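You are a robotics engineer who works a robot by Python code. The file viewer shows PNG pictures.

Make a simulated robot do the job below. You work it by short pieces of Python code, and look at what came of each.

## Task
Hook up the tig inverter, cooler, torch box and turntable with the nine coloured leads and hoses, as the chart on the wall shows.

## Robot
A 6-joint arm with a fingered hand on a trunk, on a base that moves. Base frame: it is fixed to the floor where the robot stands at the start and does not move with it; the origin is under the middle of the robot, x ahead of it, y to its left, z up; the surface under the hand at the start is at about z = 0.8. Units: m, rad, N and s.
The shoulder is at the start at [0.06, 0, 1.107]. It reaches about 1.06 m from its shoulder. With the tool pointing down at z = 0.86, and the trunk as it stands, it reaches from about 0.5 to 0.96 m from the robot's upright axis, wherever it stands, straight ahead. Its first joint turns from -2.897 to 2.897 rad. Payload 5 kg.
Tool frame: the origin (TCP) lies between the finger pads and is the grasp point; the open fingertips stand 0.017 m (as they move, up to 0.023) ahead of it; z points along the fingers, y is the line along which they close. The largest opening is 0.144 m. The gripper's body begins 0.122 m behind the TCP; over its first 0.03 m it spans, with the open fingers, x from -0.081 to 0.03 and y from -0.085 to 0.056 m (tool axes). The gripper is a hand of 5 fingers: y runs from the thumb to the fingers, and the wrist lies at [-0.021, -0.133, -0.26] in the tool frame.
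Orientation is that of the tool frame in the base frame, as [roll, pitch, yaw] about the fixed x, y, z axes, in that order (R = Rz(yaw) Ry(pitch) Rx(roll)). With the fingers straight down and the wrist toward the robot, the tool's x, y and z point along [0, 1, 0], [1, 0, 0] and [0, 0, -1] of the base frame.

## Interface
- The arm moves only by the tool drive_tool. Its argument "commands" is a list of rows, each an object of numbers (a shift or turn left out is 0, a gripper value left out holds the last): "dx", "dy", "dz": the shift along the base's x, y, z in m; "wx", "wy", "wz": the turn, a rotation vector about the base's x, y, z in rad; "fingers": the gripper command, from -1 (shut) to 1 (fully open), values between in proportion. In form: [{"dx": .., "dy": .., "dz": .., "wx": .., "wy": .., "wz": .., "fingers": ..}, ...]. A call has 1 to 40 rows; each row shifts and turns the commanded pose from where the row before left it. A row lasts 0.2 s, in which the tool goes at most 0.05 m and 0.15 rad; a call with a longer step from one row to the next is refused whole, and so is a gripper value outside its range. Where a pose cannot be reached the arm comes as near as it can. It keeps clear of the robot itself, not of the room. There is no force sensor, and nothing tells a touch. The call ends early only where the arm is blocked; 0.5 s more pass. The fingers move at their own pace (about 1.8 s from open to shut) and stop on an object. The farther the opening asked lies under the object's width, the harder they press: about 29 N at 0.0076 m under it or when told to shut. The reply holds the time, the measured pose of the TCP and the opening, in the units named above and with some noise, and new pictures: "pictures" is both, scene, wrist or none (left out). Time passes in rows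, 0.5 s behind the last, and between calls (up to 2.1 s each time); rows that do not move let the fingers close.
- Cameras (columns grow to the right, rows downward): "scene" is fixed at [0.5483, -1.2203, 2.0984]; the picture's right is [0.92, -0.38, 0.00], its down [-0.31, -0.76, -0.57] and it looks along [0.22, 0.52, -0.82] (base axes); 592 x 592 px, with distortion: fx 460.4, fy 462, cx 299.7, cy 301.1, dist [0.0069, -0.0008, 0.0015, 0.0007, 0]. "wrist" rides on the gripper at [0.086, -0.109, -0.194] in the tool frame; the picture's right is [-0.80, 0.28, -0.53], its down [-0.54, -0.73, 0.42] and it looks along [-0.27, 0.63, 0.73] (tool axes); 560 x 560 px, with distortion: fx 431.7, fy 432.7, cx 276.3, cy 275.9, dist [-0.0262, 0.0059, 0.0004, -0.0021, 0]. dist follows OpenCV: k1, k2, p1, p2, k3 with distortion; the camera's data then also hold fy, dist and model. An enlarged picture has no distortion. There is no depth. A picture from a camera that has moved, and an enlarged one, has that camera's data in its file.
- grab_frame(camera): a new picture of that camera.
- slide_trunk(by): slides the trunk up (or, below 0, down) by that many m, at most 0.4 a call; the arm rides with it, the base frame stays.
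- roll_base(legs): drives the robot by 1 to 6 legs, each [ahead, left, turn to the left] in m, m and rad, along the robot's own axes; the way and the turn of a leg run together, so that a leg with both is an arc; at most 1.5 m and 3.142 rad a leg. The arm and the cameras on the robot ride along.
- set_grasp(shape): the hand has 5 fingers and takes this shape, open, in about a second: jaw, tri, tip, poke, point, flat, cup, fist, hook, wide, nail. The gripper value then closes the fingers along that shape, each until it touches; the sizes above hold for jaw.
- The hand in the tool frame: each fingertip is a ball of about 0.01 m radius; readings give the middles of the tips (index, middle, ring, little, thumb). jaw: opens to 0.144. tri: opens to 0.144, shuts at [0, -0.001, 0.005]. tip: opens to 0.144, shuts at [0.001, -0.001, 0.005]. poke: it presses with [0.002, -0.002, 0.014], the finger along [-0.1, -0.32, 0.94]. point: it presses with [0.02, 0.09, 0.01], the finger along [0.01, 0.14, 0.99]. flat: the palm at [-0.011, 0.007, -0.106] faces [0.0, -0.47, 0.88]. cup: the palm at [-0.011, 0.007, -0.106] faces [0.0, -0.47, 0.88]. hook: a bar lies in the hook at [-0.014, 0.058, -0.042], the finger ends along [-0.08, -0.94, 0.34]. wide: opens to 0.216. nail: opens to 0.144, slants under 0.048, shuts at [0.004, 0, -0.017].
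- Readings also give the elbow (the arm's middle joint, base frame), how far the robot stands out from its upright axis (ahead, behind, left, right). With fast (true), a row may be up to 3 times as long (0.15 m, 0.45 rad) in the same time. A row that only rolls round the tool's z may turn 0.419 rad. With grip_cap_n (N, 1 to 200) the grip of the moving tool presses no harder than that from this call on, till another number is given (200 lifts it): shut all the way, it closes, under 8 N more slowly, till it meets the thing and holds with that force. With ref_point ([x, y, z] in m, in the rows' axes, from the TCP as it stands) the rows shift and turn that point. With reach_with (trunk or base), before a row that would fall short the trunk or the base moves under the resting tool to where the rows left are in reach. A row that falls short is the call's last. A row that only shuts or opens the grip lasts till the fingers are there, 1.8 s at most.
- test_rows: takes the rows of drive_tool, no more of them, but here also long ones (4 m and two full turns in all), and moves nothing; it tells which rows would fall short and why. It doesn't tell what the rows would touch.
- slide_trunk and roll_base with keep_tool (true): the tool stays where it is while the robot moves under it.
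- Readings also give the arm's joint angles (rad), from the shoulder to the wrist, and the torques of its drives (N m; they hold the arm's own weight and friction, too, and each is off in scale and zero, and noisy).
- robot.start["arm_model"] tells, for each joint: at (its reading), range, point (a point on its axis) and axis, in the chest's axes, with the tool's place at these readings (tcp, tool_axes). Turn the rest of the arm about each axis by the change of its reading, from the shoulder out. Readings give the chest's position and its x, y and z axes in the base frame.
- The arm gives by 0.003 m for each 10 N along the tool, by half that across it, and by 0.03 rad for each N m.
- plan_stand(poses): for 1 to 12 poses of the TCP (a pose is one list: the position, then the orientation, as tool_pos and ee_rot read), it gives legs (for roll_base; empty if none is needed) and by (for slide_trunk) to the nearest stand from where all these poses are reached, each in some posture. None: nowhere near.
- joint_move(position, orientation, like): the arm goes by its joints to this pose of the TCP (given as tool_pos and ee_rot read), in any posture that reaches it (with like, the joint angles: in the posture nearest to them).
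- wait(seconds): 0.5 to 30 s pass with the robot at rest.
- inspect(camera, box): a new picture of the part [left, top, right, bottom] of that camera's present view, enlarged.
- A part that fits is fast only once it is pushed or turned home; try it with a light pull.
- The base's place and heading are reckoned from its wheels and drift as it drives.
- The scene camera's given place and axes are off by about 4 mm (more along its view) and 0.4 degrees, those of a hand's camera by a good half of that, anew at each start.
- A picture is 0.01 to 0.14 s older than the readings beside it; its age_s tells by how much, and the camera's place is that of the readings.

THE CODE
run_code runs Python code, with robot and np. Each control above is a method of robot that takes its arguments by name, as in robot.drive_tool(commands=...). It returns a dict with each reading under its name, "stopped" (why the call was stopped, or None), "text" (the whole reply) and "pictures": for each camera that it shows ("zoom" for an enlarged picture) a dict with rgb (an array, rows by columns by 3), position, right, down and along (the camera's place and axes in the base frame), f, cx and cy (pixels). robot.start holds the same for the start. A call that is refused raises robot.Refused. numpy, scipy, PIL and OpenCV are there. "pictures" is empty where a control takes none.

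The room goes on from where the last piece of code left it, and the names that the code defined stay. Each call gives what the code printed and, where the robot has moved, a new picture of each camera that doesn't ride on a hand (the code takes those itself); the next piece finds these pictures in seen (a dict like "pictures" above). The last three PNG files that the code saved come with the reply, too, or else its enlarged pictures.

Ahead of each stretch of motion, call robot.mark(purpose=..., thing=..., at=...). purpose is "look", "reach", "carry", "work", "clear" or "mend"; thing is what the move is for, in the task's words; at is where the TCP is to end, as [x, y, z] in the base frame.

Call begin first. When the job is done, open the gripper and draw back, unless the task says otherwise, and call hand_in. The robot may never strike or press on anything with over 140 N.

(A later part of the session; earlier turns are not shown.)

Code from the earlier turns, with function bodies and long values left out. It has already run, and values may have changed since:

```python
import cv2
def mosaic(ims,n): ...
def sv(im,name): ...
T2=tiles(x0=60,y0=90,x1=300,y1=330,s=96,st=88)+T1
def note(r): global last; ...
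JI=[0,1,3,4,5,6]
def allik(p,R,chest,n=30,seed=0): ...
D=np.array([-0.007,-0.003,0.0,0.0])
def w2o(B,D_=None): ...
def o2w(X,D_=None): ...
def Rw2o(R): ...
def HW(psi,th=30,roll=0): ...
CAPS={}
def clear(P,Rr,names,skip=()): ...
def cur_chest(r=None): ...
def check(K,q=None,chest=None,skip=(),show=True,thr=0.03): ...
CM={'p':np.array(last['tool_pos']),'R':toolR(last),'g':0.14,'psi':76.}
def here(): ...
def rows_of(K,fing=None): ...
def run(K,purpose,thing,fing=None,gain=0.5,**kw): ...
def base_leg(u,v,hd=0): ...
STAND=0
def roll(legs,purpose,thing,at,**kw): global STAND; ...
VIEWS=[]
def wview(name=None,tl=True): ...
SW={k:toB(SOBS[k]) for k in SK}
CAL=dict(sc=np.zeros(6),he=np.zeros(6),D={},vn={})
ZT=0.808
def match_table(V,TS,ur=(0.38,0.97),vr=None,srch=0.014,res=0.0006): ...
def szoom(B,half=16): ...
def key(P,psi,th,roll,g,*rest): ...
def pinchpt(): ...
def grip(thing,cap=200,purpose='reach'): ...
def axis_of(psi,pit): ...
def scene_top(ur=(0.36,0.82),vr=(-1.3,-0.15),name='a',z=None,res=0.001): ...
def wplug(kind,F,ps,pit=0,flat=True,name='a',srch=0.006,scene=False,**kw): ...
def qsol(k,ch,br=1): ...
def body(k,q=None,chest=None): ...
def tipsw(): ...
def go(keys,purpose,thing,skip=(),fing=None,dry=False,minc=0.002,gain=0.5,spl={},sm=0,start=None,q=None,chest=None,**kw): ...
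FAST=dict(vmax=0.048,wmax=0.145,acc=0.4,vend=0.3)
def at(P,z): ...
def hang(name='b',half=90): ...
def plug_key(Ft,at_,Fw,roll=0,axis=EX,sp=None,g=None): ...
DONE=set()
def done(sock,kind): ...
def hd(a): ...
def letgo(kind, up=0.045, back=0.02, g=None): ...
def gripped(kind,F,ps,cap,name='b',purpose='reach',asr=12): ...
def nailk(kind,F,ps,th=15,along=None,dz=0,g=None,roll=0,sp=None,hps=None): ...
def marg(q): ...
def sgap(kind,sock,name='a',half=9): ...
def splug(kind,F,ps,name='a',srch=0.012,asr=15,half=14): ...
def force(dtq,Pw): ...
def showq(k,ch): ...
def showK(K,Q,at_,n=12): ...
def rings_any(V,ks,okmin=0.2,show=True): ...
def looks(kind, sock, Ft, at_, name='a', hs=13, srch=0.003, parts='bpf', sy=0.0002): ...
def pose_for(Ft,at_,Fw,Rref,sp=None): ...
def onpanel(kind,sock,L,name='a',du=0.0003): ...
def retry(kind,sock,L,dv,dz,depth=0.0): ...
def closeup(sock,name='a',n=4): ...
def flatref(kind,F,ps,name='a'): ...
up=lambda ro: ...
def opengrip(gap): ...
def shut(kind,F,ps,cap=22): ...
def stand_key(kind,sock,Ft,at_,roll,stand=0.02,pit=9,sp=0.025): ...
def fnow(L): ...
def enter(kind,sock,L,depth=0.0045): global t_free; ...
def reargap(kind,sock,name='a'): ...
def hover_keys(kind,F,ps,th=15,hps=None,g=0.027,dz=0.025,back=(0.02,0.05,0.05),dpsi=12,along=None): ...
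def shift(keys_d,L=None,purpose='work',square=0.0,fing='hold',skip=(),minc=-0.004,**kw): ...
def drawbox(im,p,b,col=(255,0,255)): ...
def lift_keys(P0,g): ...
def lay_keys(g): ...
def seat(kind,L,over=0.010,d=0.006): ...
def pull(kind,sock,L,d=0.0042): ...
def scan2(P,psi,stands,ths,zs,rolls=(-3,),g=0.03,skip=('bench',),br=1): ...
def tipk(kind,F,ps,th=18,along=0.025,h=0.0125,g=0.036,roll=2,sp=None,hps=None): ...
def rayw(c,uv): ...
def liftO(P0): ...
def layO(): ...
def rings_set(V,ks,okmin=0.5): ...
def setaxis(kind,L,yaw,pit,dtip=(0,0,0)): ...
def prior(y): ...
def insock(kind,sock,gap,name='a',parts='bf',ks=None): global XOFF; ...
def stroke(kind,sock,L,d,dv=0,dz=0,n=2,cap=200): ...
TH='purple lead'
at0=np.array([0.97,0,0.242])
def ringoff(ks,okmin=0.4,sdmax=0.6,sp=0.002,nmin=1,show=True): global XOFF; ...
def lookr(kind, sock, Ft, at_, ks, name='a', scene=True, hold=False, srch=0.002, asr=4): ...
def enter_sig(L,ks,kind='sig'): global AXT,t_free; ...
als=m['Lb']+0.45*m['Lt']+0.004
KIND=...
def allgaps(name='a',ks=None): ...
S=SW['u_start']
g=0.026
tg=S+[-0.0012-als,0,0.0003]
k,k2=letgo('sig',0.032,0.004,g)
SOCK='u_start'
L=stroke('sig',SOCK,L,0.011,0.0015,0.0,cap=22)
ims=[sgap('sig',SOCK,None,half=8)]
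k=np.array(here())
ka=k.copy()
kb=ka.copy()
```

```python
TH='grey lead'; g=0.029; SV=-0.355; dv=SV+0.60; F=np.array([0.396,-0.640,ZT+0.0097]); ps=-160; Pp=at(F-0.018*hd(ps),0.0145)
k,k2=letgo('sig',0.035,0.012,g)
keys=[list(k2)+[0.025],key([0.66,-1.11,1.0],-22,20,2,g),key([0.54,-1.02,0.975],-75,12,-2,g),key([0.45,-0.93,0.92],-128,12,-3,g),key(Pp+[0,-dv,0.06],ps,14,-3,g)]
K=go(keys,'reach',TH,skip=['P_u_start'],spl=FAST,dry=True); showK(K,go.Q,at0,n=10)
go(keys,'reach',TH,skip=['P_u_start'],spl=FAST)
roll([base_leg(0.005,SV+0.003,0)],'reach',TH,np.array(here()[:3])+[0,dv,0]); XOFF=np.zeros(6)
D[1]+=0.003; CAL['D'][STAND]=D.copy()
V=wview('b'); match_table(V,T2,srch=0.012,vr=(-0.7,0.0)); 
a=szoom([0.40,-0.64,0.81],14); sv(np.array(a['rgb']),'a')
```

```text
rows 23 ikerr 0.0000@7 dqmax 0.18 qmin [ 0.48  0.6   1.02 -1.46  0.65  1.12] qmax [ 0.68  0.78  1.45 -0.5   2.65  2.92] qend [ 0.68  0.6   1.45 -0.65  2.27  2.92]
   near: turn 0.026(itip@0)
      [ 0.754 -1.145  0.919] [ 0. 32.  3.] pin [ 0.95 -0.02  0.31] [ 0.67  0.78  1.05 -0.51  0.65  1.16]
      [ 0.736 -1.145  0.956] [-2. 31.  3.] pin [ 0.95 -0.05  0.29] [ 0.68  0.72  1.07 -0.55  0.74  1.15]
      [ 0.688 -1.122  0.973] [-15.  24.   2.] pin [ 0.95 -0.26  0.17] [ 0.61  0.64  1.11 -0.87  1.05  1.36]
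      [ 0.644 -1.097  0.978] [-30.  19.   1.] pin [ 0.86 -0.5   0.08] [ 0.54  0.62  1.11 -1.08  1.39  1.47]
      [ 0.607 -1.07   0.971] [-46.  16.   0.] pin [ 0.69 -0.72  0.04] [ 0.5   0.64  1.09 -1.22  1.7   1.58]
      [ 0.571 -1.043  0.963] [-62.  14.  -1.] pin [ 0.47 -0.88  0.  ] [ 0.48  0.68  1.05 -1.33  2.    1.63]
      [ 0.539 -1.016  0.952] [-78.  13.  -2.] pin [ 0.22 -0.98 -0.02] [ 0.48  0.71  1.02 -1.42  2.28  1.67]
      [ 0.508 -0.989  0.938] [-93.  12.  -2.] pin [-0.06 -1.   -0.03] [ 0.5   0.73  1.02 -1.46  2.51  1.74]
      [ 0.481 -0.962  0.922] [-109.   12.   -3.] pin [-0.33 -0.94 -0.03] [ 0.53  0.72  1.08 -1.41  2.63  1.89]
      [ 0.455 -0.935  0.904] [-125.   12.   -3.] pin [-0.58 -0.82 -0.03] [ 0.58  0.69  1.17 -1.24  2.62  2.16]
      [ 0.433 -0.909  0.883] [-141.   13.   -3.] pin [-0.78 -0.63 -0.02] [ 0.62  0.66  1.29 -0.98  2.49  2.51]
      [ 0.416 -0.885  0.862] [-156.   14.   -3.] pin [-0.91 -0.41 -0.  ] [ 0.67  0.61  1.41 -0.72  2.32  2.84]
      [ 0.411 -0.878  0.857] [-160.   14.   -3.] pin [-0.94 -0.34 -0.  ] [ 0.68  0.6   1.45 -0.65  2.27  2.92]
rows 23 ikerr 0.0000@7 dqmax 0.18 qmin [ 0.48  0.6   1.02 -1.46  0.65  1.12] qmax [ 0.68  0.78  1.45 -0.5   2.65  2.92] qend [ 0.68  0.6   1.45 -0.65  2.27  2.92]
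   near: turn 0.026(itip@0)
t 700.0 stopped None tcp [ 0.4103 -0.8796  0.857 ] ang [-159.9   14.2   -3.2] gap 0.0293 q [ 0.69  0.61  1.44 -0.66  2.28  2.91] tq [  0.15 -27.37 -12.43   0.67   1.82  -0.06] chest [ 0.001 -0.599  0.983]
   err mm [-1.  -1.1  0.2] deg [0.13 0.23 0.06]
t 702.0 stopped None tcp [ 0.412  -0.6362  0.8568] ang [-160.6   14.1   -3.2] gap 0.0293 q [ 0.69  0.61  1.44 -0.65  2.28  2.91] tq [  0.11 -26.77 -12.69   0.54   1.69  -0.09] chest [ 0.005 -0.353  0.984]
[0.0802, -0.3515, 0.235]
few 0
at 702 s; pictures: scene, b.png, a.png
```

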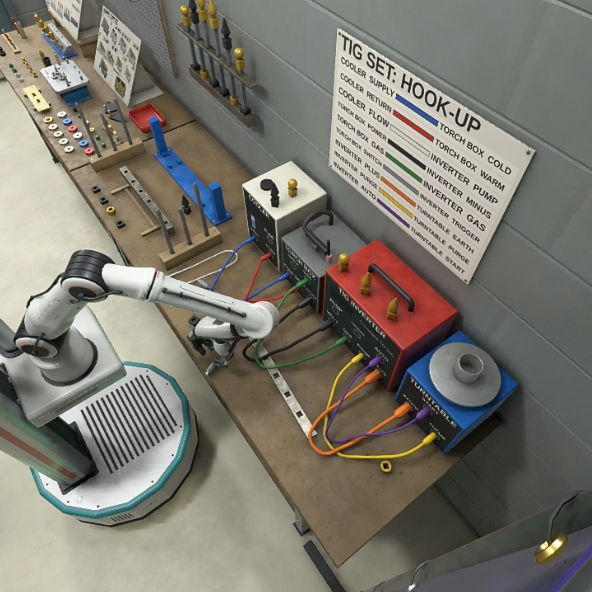

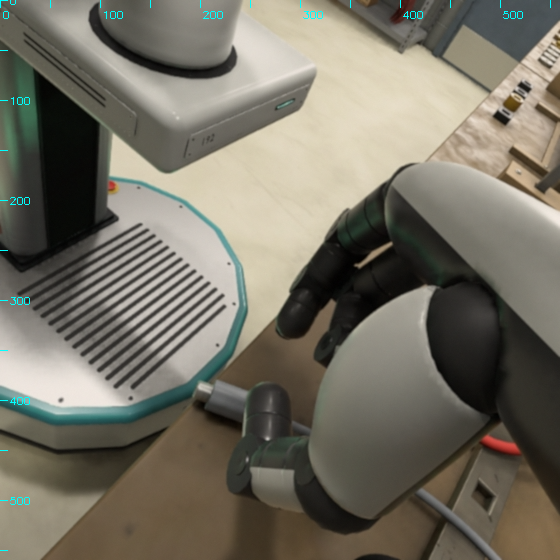

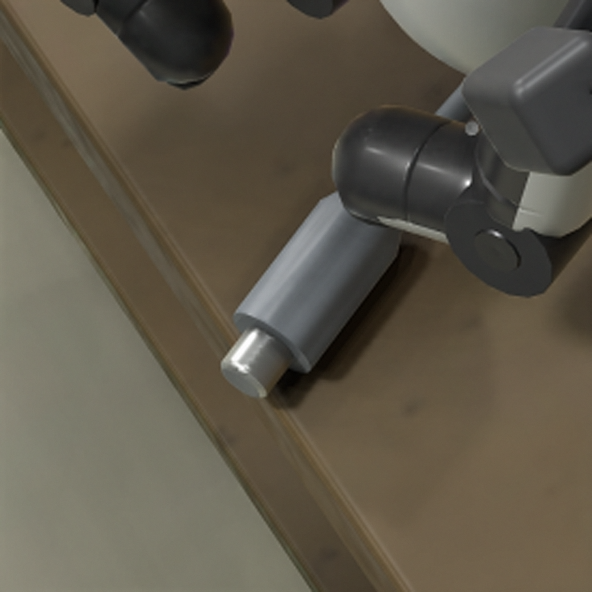

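```python
VIEWS.pop()
Fs,pss=splug('sig',[0.392,-0.642],-160,'a',half=9,srch=0.006,asr=10)
o=wplug('sig',Fs,pss,name='b',srch=0.008,asr=6,parts='bpf'); VIEWS.pop(); print('scene-wrist mm',((Fs-o[0])*1000).round(1))
for hp in (-160,-156,-152):
    k=nailk('sig',o[0],o[1],th=14,along=0.018,dz=0.003,roll=-3,g=0.029,hps=hp); print(hp,end=' '); check([np.array(k[:7])],skip=['bench'])
```

```text
plug face [ 0.3913 -0.6452  0.8098] psi -156.7 pitch -0.0 n [62] inl 1.00 sd mm [0.09 0.12 0.2 ] [0.2 0.2]
plug face [ 0.3931 -0.6483  0.8097] psi -156.8 pitch 0.0 n [45] inl 0.64 sd mm [0.06 0.1  0.2 ] [0.2 0.2]
   in tool: face [ 0.0091 -0.0056  0.0512] axis [ 0.969 -0.066  0.239] pinch pt [-0.0159 -0.0041  0.0634] along 0.0228 tool [ 0.4123 -0.6385  0.8574]
scene-wrist mm [-1.8  3.1  0.1]
-160 rows 0 ikerr 0.0000@0 dqmax 0.00 qmin [ 0.69  0.68  1.49 -0.55  2.09  3.  ] qmax [ 0.69  0.68  1.49 -0.55  2.09  3.  ] qend [ 0.69  0.68  1.49 -0.55  2.09  3.  ]
   near: 
-156 rows 0 ikerr 0.0000@0 dqmax 0.00 qmin [ 0.67  0.68  1.49 -0.59  2.1   2.95] qmax [ 0.67  0.68  1.49 -0.59  2.1   2.95] qend [ 0.67  0.68  1.49 -0.59  2.1   2.95]
   near: 
-152 rows 0 ikerr 0.0000@0 dqmax 0.00 qmin [ 0.65  0.67  1.5  -0.63  2.1   2.9 ] qmax [ 0.65  0.67  1.5  -0.63  2.1   2.9 ] qend [ 0.65  0.67  1.5  -0.63  2.1   2.9 ]
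   near:
at 702 s; pictures: a.png, b.png
```

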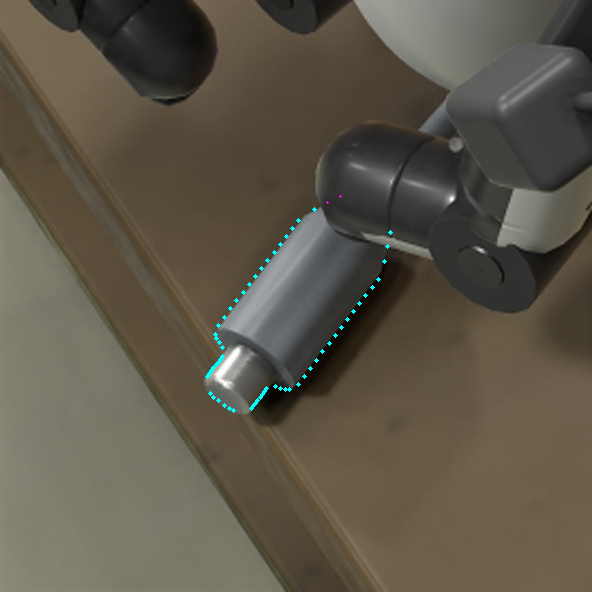

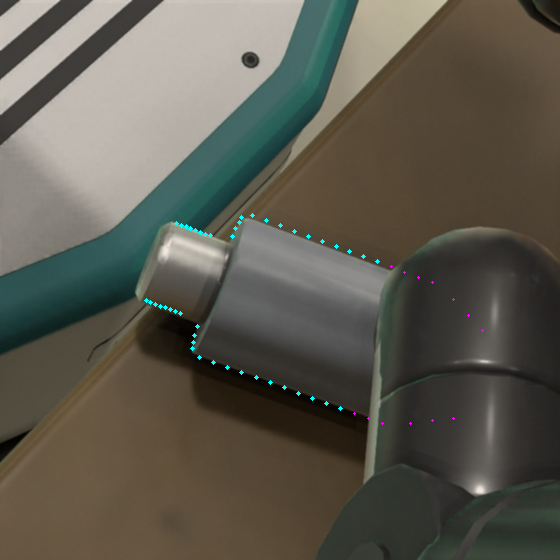

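```python
dd=Fs-o[0]; D[0]-=dd[0]; D[1]-=dd[1]; CAL['D'][STAND]=D.copy(); F,ps=Fs,pss; CM['g']=0.029
k=nailk('sig',F,ps,th=14,along=0.0185,dz=0.003,roll=-3,sp=0.008,g=0.029,hps=-155.5); k[:2]=np.array(k[:2])+0.001*hd(ps-90)[:2]; k1=list(k); k1[2]+=0.022; k1[7]=0.018
t0=np.array(last['joint torques'])[JI]
go([k1,k],'reach',TH,skip=['bench'],gain=0.2,minc=-0.002,spl=dict(acc=0.3,vend=0.1)); tipsw(); print('   touch',force(np.array(last['joint torques'])[JI]-t0,pinchpt())[0])
Ft,at_=gripped('sig',F,ps,22); g=CM['g']; P=pinchpt(); CAPS.pop('grey1')
keys=[key(P+[-0.004,-0.006,0.03],-152,15,-3,g,0.02),key([0.365,-0.73,0.92],-135,20,-2,g,0.03),key([0.34,-0.81,1.05],-112,28,0,g,0.03),key([0.335,-0.83,1.16],-100,34,0,g,0.025)]
K=go(keys,'carry',TH,fing='hold',skip=['bench'],spl=dict(acc=0.3,vend=0.15),dry=True); showK(K,go.Q,at_,n=8); print(robot.test_rows(commands=rows_of(K,'hold')[:40])['text'][:160])
```

```text
rows 6 ikerr 0.0000@0 dqmax 0.05 qmin [ 0.67  0.61  1.44 -0.65  2.09  2.91] qmax [ 0.69  0.67  1.5  -0.59  2.27  2.95] qend [ 0.67  0.67  1.5  -0.59  2.09  2.95]
   near: 
t 703.6 stopped None tcp [ 0.4047 -0.6364  0.7965] ang [-155.6   14.2   -3.1] gap 0.0293 q [ 0.67  0.67  1.5  -0.6   2.1   2.95] tq [  0.13 -27.87 -11.32   0.46   1.7    0.01] chest [ 0.004 -0.353  0.984]
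   err mm [-1.6  0.3 -0.3] deg [-0.02  0.25 -0.06]
   tips world [array([ 0.3958, -0.6143,  0.8143]), array([ 0.4169, -0.6607,  0.8129])] [0.0031, 0.0247, -0.0162] [0.0034, -0.0263, -0.0175]
   touch [ 1.5 -0.4  0.2]
t 705.1 stopped None tcp [ 0.4047 -0.6364  0.7966] ang [-155.6   14.3   -3.1] gap 0.0124 q [ 0.67  0.67  1.5  -0.6   2.1   2.95] tq [ -0.02 -27.41 -11.65   0.36   1.85   0.02] chest [ 0.004 -0.353  0.984]
   tips [0.0042, 0.0149, -0.016] [0.0042, -0.0181, -0.0182]
   tips world [array([ 0.3988, -0.6237,  0.8139]), array([ 0.413 , -0.6536,  0.8143])] [0.0042, 0.0149, -0.016] [0.0042, -0.0181, -0.0182]
plug face [ 0.389  -0.6459  0.8097] psi -155.9 pitch 0.0 n [52] inl 0.92 sd mm [0.06 0.12 0.19] [0.2 0.2]
   in tool: face [ 0.021  -0.0019 -0.008 ] axis [0.969 0.004 0.246] pinch pt [-0.0012 -0.002   0.0048] along 0.0198 tool [ 0.4046 -0.636   0.7969]
rows 17 ikerr 0.0000@10 dqmax 0.11 qmin [ 0.66  0.3   1.28 -1.72  2.09  1.79] qmax [ 0.69  0.67  1.5  -0.59  2.49  2.95] qend [ 0.67  0.3   1.28 -1.72  2.41  1.79]
   near: 
      [ 0.406 -0.637  0.797] [-156.   14.   -3.] pin [-0.91 -0.41 -0.  ] [ 0.67  0.67  1.5  -0.59  2.09  2.95]
      [ 0.4   -0.647  0.828] [-151.   15.   -3.] pin [-0.88 -0.47  0.02] [ 0.66  0.64  1.47 -0.71  2.2   2.84]
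      [ 0.383 -0.685  0.863] [-144.   17.   -3.] pin [-0.81 -0.59  0.06] [ 0.68  0.62  1.42 -0.93  2.34  2.64]
      [ 0.366 -0.725  0.901] [-136.   20.   -2.] pin [-0.71 -0.69  0.1 ] [ 0.69  0.59  1.38 -1.15  2.43  2.44]
      [ 0.354 -0.759  0.945] [-128.   23.   -1.] pin [-0.6  -0.78  0.15] [ 0.69  0.54  1.36 -1.33  2.49  2.25]
      [ 0.346 -0.789  0.992] [-119.   25.   -1.] pin [-0.48 -0.85  0.2 ] [ 0.69  0.48  1.34 -1.47  2.48  2.11]
      [ 0.339 -0.813  1.041] [-112.   28.   -0.] pin [-0.36 -0.9   0.24] [ 0.69  0.41  1.33 -1.56  2.45  2.  ]
      [ 0.336 -0.826  1.086] [-106.   31.   -0.] pin [-0.27 -0.92  0.29] [ 0.68  0.36  1.32 -1.64  2.44  1.9 ]
      [ 0.334 -0.835  1.132] [-101.   33.    0.] pin [-0.19 -0.93  0.33] [ 0.68  0.31  1.29 -1.7   2.42  1.82]
      [ 0.334 -0.837  1.144] [-100.   34.    0.] pin [-0.17 -0.93  0.34] [ 0.67  0.3   1.28 -1.72  2.41  1.79]
every row is in reach
fingertips at the last pose, as now bent (base frame): [[0.504, -0.74, 1.16], [0.521, -0.691, 1.2], [0.524, -0.666, 1.196], [0.523, -0.648
at 705 s; pictures: scene, b.png
```

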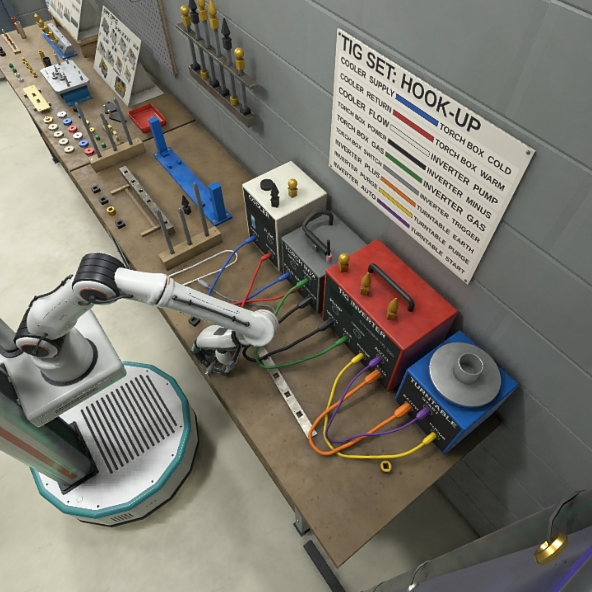

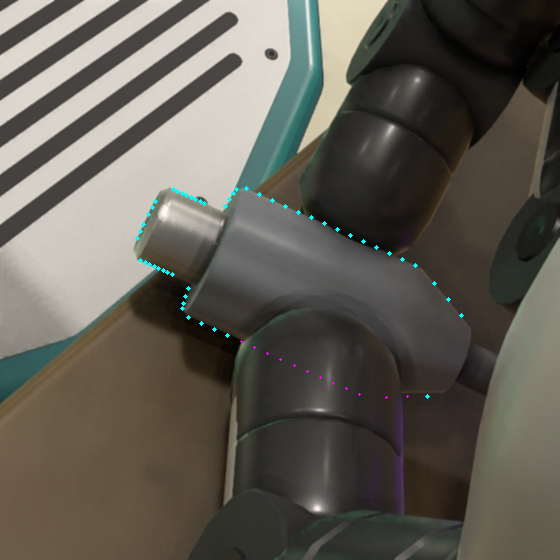

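```python
import inspect as _i, time
scene_top((0.3,1.0),(-1.3,-0.1),'st.png')
```

```text
at 705 s; pictures: st.png.png
```

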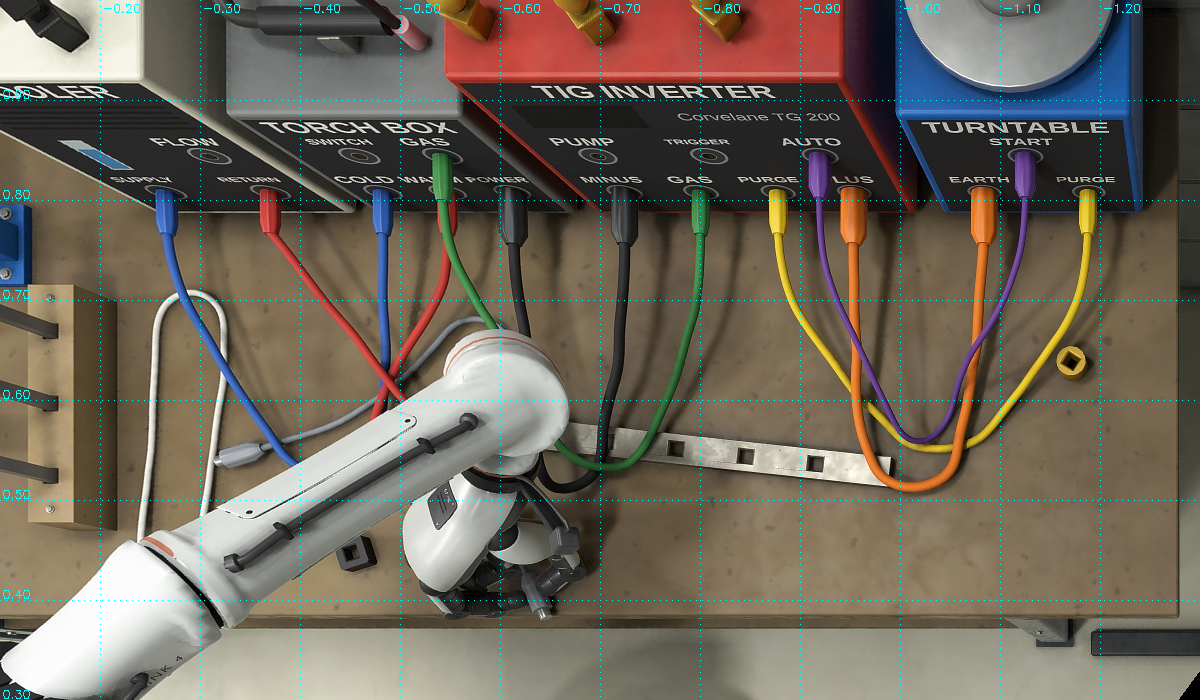

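```python
r=robot.grab_frame(camera='wrist'); sv(r['pictures']['wrist']['rgb'],'a')
r=robot.grab_frame(camera='scene'); sv(r['pictures']['scene']['rgb'],'b')
```

```text
at 705 s; pictures: a.png, b.png
```

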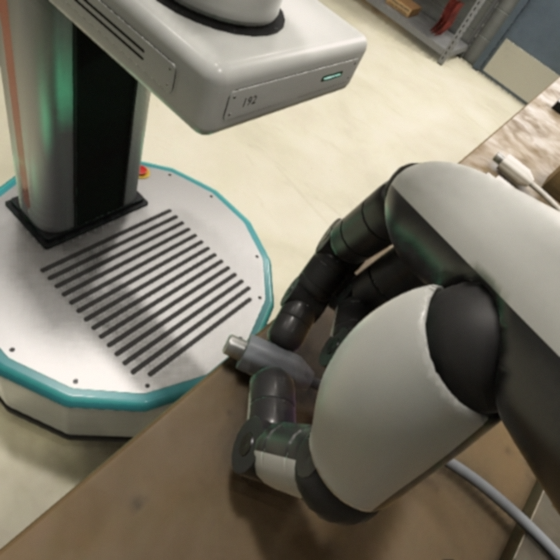

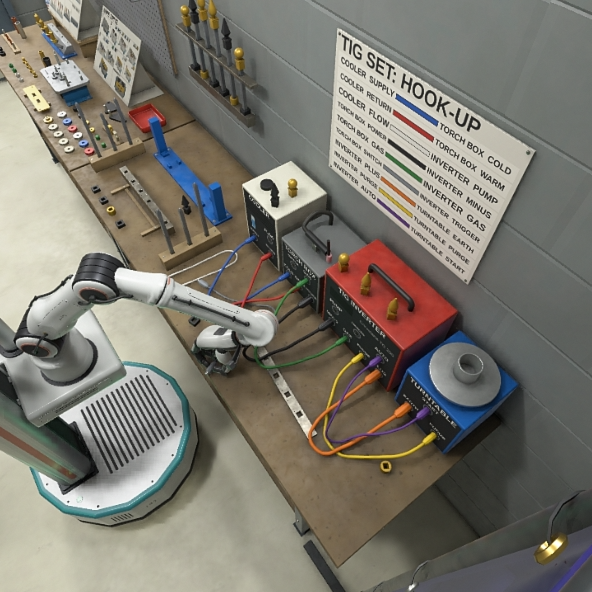

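```python
go(keys,'carry',TH,fing='hold',skip=['bench'],spl=dict(acc=0.3,vend=0.15))
tipsw()
scene_top((0.3,0.85),(-1.0,-0.15),'a')
r=robot.grab_frame(camera='wrist'); sv(r['pictures']['wrist']['rgb'],'b')
```

```text
rows 17 ikerr 0.0000@10 dqmax 0.11 qmin [ 0.66  0.3   1.28 -1.72  2.09  1.79] qmax [ 0.69  0.67  1.5  -0.59  2.49  2.95] qend [ 0.67  0.3   1.28 -1.72  2.41  1.79]
   near: 
t 709.6 stopped None tcp [ 0.3345 -0.8377  1.143 ] ang [-100.    33.8   -0.1] gap 0.0118 q [ 0.68  0.3   1.27 -1.72  2.42  1.78] tq [  0.33 -22.79 -15.3   -2.86  -1.43  -0.11] chest [ 0.003 -0.353  0.984]
   err mm [ 0.8 -0.5 -0.7] deg [0.21 0.09 0.02]
   tips world [array([ 0.321 , -0.8301,  1.1587]), array([ 0.3535, -0.8343,  1.1604])] [0.0044, 0.0147, -0.0159] [0.0042, -0.0181, -0.0182]
at 710 s; pictures: scene, a.png, b.png
```

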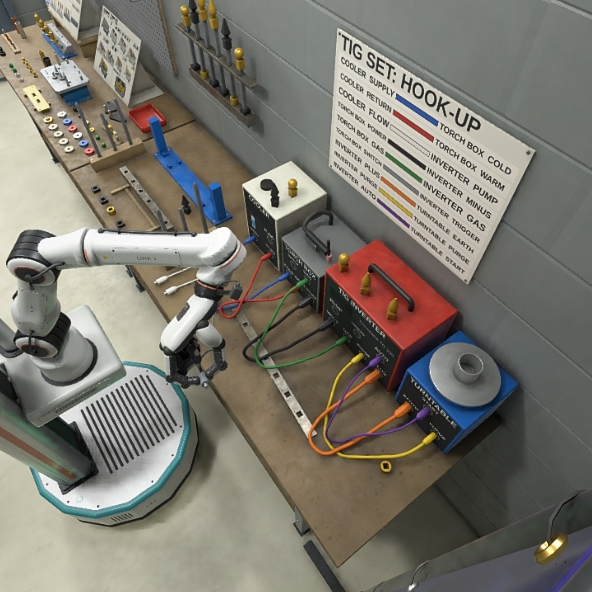

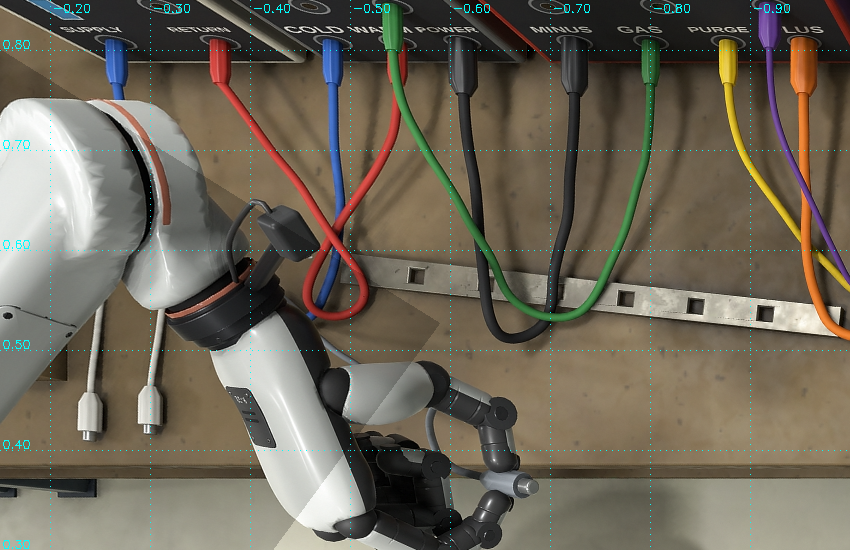

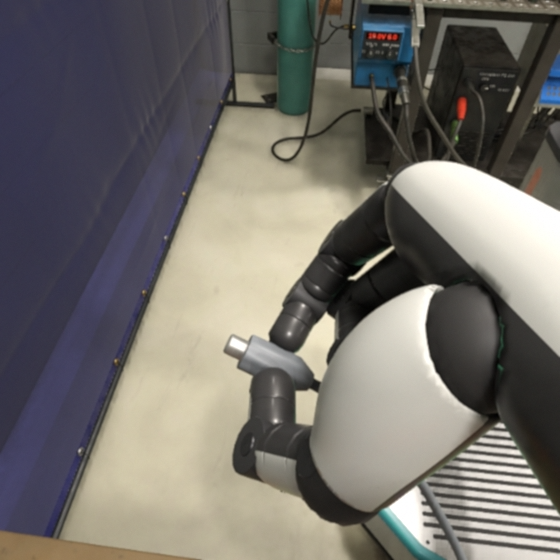

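```python
a=szoom([0.52,-0.47,0.81],45); sv(np.array(a['rgb']),'a')
a=szoom([0.42,-0.65,0.9],70); sv(np.array(a['rgb']),'b')
```

```text
at 710 s; pictures: a.png, b.png
```

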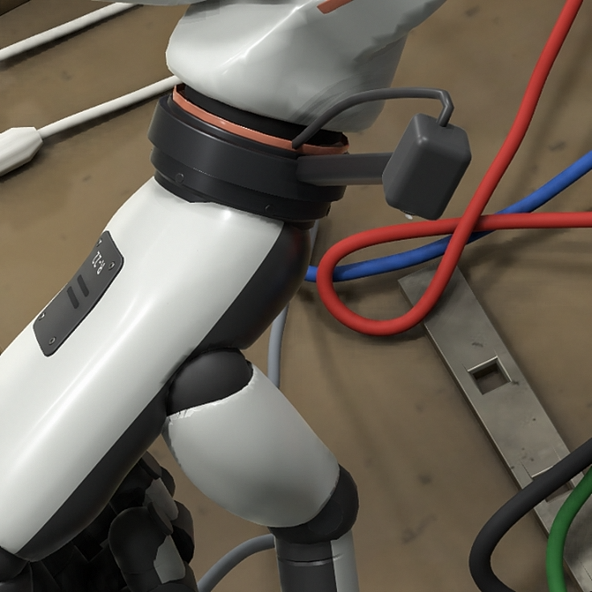

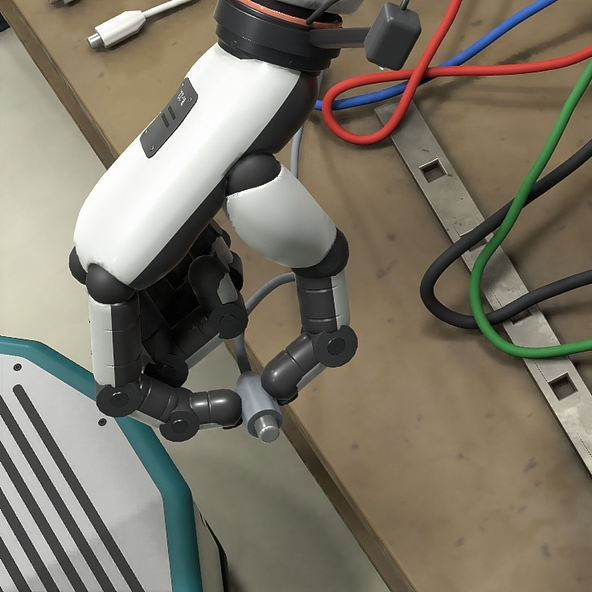

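```python
g=CM['g']
print(pinchpt())
for ks in ([key([0.345,-0.83,1.24],-85,38,0,g,0.025),key([0.37,-0.80,1.33],-65,42,0,g,0.025)],):
    K=go(ks,'carry',TH,fing='hold',spl=dict(acc=0.3,vend=0.15),dry=True); showK(K,go.Q,at_)
SOCK='i_trigger'
for RO in (0,7,14):
    k=np.array(stand_key('sig',SOCK,Ft,at_,RO,stand=0.02,pit=14)[:7],float)
    ch=cur_chest(); S=allik(w2o(k[:3]),Rw2o(HW(*k[3:6])),ch,n=14)
    for q,s in S:
        c=clear(*body(k,q,ch)); print(RO,q.round(2),round(marg(q),2),', '.join('%s %.3f(%s)'%(n,*b) for n,b in sorted(c.items(),key=lambda x:x[1][0])[:5] if b[0]<0.05))
    k=np.array(plug_key(Ft,at_,SW[SOCK],RO,axis=axis_of(0,np.radians(2)))[:7],float)
    S=allik(w2o(k[:3]),Rw2o(HW(*k[3:6])),ch,n=14)
    for q,s in S:
        c=clear(*body(k,q,ch)); print('   home',RO,q.round(2),round(marg(q),2),', '.join('%s %.3f(%s)'%(n,*b) for n,b in sorted(c.items(),key=lambda x:x[1][0])[:5] if b[0]<0.05))
```

```text
[ 0.3354 -0.8303  1.1596]
rows 10 ikerr 0.0000@0 dqmax 0.05 qmin [ 0.57 -0.01  1.28 -1.72  1.98  1.57] qmax [ 0.67  0.3   1.3  -1.57  2.41  1.79] qend [ 0.57 -0.01  1.29 -1.57  1.98  1.57]
   near: 
      [ 0.334 -0.837  1.143] [-100.   34.   -0.] pin [-0.17 -0.93  0.34] [ 0.67  0.3   1.28 -1.72  2.41  1.79]
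      [ 0.336 -0.838  1.156] [-98.  35.  -0.] pin [-0.13 -0.93  0.35] [ 0.67  0.28  1.28 -1.72  2.39  1.78]
      [ 0.339 -0.838  1.176] [-94.  36.  -0.] pin [-0.07 -0.93  0.36] [ 0.65  0.24  1.28 -1.71  2.34  1.76]
      [ 0.342 -0.838  1.197] [-90.  37.  -0.] pin [-0.01 -0.92  0.38] [ 0.64  0.21  1.29 -1.71  2.29  1.73]
      [ 0.346 -0.836  1.216] [-86.  38.  -0.] pin [ 0.06 -0.92  0.4 ] [ 0.63  0.17  1.29 -1.69  2.24  1.71]
      [ 0.35  -0.833  1.236] [-82.  38.  -0.] pin [ 0.12 -0.9   0.41] [ 0.62  0.13  1.29 -1.68  2.19  1.69]
      [ 0.355 -0.829  1.254] [-78.  39.  -0.] pin [ 0.18 -0.89  0.42] [ 0.61  0.1   1.3  -1.66  2.14  1.67]
      [ 0.36  -0.823  1.272] [-75.  40.   0.] pin [ 0.24 -0.87  0.44] [ 0.59  0.06  1.3  -1.64  2.09  1.64]
      [ 0.366 -0.817  1.289] [-71.  41.   0.] pin [ 0.29 -0.85  0.45] [ 0.58  0.03  1.3  -1.61  2.05  1.62]
      [ 0.371 -0.812  1.306] [-67.  42.   0.] pin [ 0.34 -0.82  0.46] [ 0.57  0.    1.29 -1.59  2.    1.59]
      [ 0.374 -0.809  1.315] [-65.  42.   0.] pin [ 0.37 -0.8   0.47] [ 0.57 -0.01  1.29 -1.57  1.98  1.57]
      [ 0.374 -0.809  1.315] [-65.  42.   0.] pin [ 0.37 -0.8   0.47] [ 0.57 -0.01  1.29 -1.57  1.98  1.57]
0 [ 0.61  0.68  1.23 -0.72  0.64  1.33] 1.19 P_i_auto 0.035(iPIP), inv 0.038(itip)
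0 [ 0.61  0.68  1.23  2.76 -0.64 -1.48] 0.11 P_i_auto 0.035(iPIP), inv 0.038(itip)
   home 0 [ 0.55  0.91  0.77 -0.81  1.11  1.01] 0.73 F2 0.005(cam), inv 0.009(ttip), P_i_auto 0.029(iPIP)
   home 0 [ 0.55  0.91  0.77  2.93 -1.11 -1.54] -0.07 F2 0.005(cam), inv 0.009(ttip), P_i_auto 0.029(iPIP)
7 [ 0.65  0.72  1.13 -0.47  0.74  1.06] 1.09 P_i_auto 0.027(iPIP), inv 0.038(itip)
7 [ 0.65  0.72  1.13  3.06 -0.74 -1.7 ] -0.2 P_i_auto 0.027(iPIP), inv 0.038(itip)
   home 7 [ 0.58  1.01  0.55 -0.7   1.28  0.81] 0.52 inv 0.009(ttip), P_i_auto 0.021(iPIP), F2 0.027(cam), F3 0.029(cam)
   home 7 [ 0.58  1.01  0.55 -3.12 -1.28 -1.61] -0.26 inv 0.009(ttip), P_i_auto 0.021(iPIP), F2 0.027(cam), F3 0.029(cam)
14 [ 0.68  0.77  1.01 -0.3   0.88  0.85] 0.97 P_i_auto 0.020(iPIP), inv 0.037(itip)
14 [ 0.68  0.77  1.01 -2.98 -0.88 -1.83] -0.12 P_i_auto 0.020(iPIP), inv 0.037(itip)
at 710 s; pictures: none, as the robot has not moved
```

```python
go(ks,'carry',TH,fing='hold',spl=dict(acc=0.3,vend=0.15))
tipsw()
scene_top((0.3,0.85),(-1.0,-0.15),'a')
a=szoom([0.47,-0.6,0.9],70); sv(np.array(a['rgb']),'b')
```

```text
rows 10 ikerr 0.0000@0 dqmax 0.05 qmin [ 0.57 -0.01  1.28 -1.72  1.98  1.57] qmax [ 0.67  0.3   1.3  -1.57  2.41  1.79] qend [ 0.57 -0.01  1.29 -1.57  1.98  1.57]
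   near: 
t 712.2 stopped None tcp [ 0.3731 -0.8075  1.316 ] ang [-64.9  42.1   0.2] gap 0.0114 q [ 0.57 -0.01  1.28 -1.57  1.98  1.57] tq [ -0.39 -16.3  -14.91  -2.87  -2.3   -0.1 ] chest [ 0.003 -0.353  0.983]
   err mm [-1.   1.2  1.1] deg [ 0.01 -0.16  0.13]
   tips world [array([ 0.3566, -0.8071,  1.3307]), array([ 0.3853, -0.7894,  1.3321])] [0.0044, 0.0147, -0.0159] [0.0025, -0.0188, -0.0194]
at 715 s; pictures: scene, a.png, b.png
```

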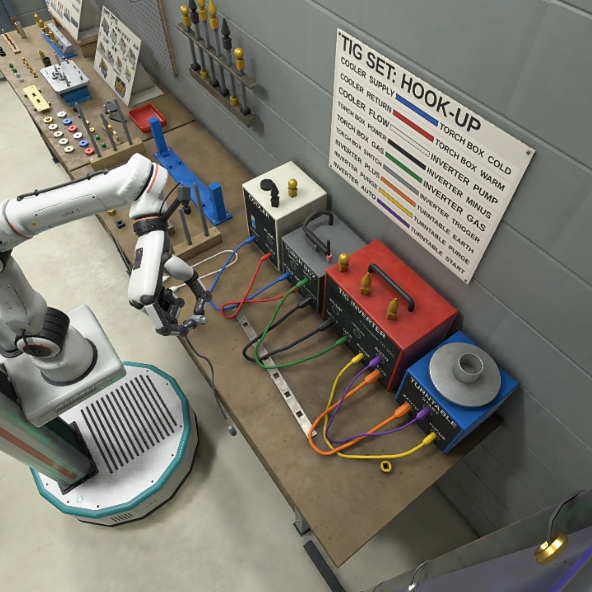

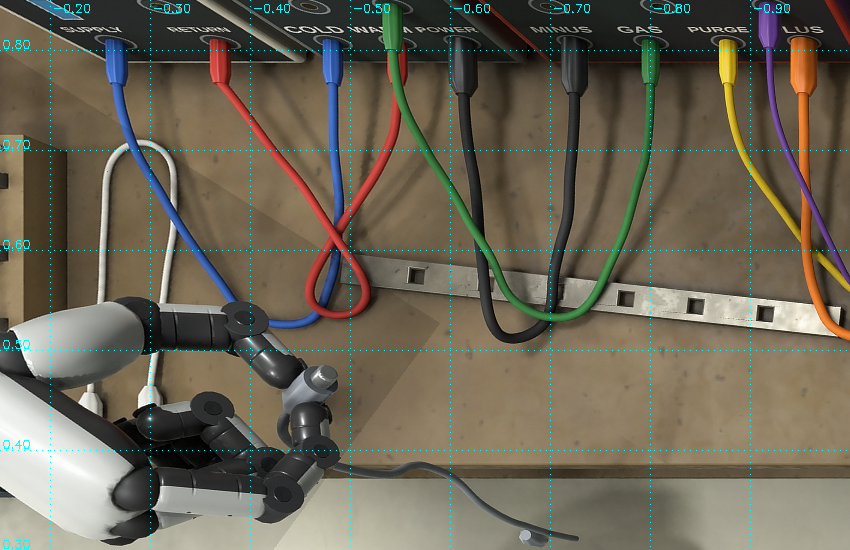

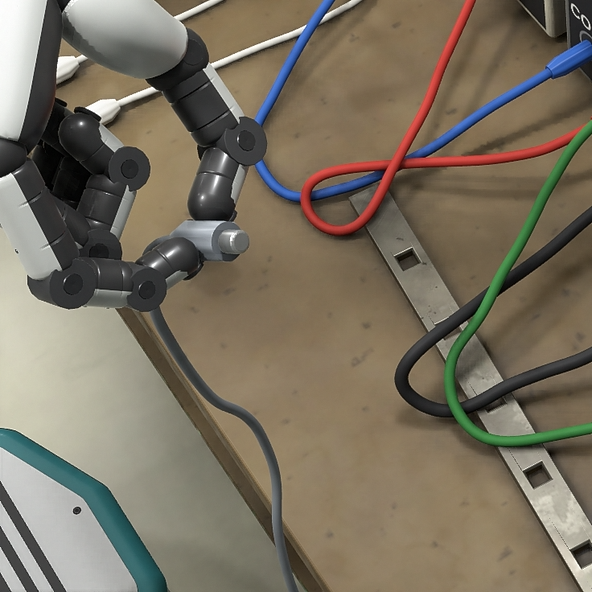

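```python
import linecache
ns=sorted([int(k[4:]) for k in linecache.cache if k.startswith('code') and k[4:].isdigit()]); print(ns[-1],len(ns))
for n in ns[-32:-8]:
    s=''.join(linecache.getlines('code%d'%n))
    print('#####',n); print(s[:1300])
a=hang('a',100)
```

```text
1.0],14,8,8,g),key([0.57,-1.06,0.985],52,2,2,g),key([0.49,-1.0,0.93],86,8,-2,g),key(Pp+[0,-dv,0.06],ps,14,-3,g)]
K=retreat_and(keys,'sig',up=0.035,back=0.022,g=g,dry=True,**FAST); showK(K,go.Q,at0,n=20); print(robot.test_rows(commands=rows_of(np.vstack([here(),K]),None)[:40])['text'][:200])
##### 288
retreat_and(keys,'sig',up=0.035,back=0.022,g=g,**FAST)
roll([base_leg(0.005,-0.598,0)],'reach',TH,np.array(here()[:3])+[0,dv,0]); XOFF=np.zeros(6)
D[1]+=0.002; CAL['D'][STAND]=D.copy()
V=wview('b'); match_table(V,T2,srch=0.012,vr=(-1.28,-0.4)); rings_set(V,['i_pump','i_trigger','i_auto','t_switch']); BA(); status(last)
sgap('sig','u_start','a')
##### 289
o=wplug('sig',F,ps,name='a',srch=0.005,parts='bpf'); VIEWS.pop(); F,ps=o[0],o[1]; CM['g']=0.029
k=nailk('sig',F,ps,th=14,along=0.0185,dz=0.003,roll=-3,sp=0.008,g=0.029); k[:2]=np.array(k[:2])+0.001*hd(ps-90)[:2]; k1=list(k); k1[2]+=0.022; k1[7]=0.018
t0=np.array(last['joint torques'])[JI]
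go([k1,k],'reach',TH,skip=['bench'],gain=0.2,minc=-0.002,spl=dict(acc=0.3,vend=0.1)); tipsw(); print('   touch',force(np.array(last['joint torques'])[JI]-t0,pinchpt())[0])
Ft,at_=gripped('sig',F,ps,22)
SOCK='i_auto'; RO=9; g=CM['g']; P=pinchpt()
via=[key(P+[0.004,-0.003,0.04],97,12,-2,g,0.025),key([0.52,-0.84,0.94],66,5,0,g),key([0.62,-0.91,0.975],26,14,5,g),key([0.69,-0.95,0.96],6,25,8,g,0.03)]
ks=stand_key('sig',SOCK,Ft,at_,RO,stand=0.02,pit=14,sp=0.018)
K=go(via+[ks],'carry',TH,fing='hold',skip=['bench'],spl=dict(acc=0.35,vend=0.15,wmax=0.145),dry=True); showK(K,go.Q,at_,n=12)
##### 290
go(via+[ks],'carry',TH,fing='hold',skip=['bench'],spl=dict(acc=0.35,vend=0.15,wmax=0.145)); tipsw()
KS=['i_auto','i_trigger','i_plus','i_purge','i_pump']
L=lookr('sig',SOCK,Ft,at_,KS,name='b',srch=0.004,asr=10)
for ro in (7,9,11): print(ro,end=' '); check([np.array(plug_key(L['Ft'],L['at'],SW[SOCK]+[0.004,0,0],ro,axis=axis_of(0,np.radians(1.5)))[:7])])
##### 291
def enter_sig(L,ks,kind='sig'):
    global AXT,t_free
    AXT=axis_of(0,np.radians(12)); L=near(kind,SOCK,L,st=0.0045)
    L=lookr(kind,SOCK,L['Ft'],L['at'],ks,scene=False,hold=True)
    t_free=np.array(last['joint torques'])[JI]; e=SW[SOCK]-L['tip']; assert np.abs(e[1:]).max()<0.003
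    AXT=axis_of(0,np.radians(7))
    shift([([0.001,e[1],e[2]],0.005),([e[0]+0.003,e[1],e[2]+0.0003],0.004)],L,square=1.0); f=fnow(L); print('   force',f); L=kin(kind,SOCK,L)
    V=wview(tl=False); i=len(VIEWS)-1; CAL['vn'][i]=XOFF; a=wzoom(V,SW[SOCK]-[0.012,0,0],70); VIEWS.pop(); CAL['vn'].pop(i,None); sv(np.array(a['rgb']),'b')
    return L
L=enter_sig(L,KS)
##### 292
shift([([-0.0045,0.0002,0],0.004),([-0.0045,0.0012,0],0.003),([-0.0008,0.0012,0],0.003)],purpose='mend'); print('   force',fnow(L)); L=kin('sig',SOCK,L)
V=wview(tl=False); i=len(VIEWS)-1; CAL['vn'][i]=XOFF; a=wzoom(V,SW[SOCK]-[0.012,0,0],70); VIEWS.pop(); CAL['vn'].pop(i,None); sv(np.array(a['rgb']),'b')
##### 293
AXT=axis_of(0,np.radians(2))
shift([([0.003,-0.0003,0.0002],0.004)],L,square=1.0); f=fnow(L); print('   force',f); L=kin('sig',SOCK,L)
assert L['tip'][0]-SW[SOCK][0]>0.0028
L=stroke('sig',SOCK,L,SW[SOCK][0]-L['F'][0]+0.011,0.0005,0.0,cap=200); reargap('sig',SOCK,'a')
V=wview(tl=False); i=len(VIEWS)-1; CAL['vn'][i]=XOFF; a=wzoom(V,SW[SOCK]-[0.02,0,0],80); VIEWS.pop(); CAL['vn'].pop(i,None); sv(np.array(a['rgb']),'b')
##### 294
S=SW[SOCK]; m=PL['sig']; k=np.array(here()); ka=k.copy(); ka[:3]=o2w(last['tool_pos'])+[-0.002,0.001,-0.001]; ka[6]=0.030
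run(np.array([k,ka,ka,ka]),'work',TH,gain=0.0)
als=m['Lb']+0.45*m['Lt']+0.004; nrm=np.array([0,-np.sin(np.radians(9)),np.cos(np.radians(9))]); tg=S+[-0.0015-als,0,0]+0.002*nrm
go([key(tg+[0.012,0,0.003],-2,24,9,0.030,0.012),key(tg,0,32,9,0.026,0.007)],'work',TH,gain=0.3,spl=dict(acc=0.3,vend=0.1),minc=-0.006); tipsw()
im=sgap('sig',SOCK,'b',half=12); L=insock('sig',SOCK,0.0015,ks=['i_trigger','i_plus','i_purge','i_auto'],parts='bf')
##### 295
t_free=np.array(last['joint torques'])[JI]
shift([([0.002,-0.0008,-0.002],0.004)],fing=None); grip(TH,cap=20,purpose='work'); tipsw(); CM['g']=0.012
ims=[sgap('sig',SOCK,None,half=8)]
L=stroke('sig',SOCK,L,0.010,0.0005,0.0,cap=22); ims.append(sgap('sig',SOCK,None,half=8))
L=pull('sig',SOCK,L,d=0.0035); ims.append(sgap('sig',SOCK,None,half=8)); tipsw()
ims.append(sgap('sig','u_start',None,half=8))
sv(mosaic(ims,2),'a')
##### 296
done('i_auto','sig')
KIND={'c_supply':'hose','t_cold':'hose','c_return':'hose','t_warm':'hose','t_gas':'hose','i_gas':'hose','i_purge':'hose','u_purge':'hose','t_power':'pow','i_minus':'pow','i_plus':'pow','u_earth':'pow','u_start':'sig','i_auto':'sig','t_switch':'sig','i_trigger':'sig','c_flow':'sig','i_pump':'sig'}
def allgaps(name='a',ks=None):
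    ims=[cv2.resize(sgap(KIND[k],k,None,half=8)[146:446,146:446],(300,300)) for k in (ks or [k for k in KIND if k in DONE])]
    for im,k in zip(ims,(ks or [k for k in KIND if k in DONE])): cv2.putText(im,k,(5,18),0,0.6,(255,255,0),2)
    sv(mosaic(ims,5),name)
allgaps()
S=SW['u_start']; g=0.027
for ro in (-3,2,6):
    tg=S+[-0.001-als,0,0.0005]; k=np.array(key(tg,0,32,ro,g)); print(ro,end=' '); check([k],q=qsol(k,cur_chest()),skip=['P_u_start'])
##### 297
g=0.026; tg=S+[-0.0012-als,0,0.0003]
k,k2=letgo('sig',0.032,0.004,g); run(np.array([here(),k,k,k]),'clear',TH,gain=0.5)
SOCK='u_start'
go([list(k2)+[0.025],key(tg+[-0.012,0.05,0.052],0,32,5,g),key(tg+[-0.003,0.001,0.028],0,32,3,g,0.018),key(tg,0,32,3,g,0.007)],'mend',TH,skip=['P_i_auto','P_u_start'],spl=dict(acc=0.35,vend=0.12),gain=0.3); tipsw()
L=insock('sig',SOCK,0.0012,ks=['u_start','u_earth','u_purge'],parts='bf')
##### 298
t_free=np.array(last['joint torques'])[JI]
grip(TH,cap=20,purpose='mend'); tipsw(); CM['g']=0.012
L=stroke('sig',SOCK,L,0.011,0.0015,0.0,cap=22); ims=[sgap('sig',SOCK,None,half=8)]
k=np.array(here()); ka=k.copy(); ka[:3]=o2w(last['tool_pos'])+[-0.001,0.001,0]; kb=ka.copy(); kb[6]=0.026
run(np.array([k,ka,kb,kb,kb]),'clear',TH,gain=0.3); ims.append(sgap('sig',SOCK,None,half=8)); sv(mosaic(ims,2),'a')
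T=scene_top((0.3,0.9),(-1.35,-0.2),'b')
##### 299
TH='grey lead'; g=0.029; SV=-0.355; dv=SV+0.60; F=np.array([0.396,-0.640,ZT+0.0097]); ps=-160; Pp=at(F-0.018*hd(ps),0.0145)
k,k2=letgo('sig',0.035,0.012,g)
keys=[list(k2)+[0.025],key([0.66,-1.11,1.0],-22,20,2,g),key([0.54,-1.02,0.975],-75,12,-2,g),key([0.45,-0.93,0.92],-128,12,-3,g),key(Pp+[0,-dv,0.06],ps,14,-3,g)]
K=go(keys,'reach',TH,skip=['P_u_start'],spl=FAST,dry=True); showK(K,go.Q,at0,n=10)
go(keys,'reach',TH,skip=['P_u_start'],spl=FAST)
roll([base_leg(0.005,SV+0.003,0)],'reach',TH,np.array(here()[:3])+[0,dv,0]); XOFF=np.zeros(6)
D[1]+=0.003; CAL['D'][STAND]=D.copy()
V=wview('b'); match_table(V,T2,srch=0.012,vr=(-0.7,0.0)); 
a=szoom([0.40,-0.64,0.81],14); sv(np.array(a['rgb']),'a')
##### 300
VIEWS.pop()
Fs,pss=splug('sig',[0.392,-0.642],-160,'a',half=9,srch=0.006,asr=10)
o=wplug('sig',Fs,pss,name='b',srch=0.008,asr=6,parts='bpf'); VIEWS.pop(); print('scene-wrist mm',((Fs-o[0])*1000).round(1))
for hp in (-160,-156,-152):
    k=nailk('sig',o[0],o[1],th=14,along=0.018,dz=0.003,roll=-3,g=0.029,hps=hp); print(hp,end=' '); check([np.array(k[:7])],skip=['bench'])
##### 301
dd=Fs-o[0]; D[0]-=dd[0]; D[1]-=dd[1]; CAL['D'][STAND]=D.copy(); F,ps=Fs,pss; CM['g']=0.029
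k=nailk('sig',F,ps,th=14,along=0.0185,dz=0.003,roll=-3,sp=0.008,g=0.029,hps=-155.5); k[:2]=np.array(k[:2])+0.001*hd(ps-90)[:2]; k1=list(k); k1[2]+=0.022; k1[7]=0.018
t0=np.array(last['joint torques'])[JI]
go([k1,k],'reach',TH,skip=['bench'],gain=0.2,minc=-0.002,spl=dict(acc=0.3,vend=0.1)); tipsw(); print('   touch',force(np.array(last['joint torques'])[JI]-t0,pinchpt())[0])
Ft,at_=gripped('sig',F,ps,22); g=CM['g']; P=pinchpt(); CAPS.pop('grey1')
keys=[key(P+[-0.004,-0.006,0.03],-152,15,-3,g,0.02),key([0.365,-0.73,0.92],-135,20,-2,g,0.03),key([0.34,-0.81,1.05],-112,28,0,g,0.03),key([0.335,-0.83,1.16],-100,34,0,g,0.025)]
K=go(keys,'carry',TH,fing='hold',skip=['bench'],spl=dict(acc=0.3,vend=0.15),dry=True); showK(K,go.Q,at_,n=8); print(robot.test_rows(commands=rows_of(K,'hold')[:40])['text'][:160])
at 717 s; pictures: a.png
```

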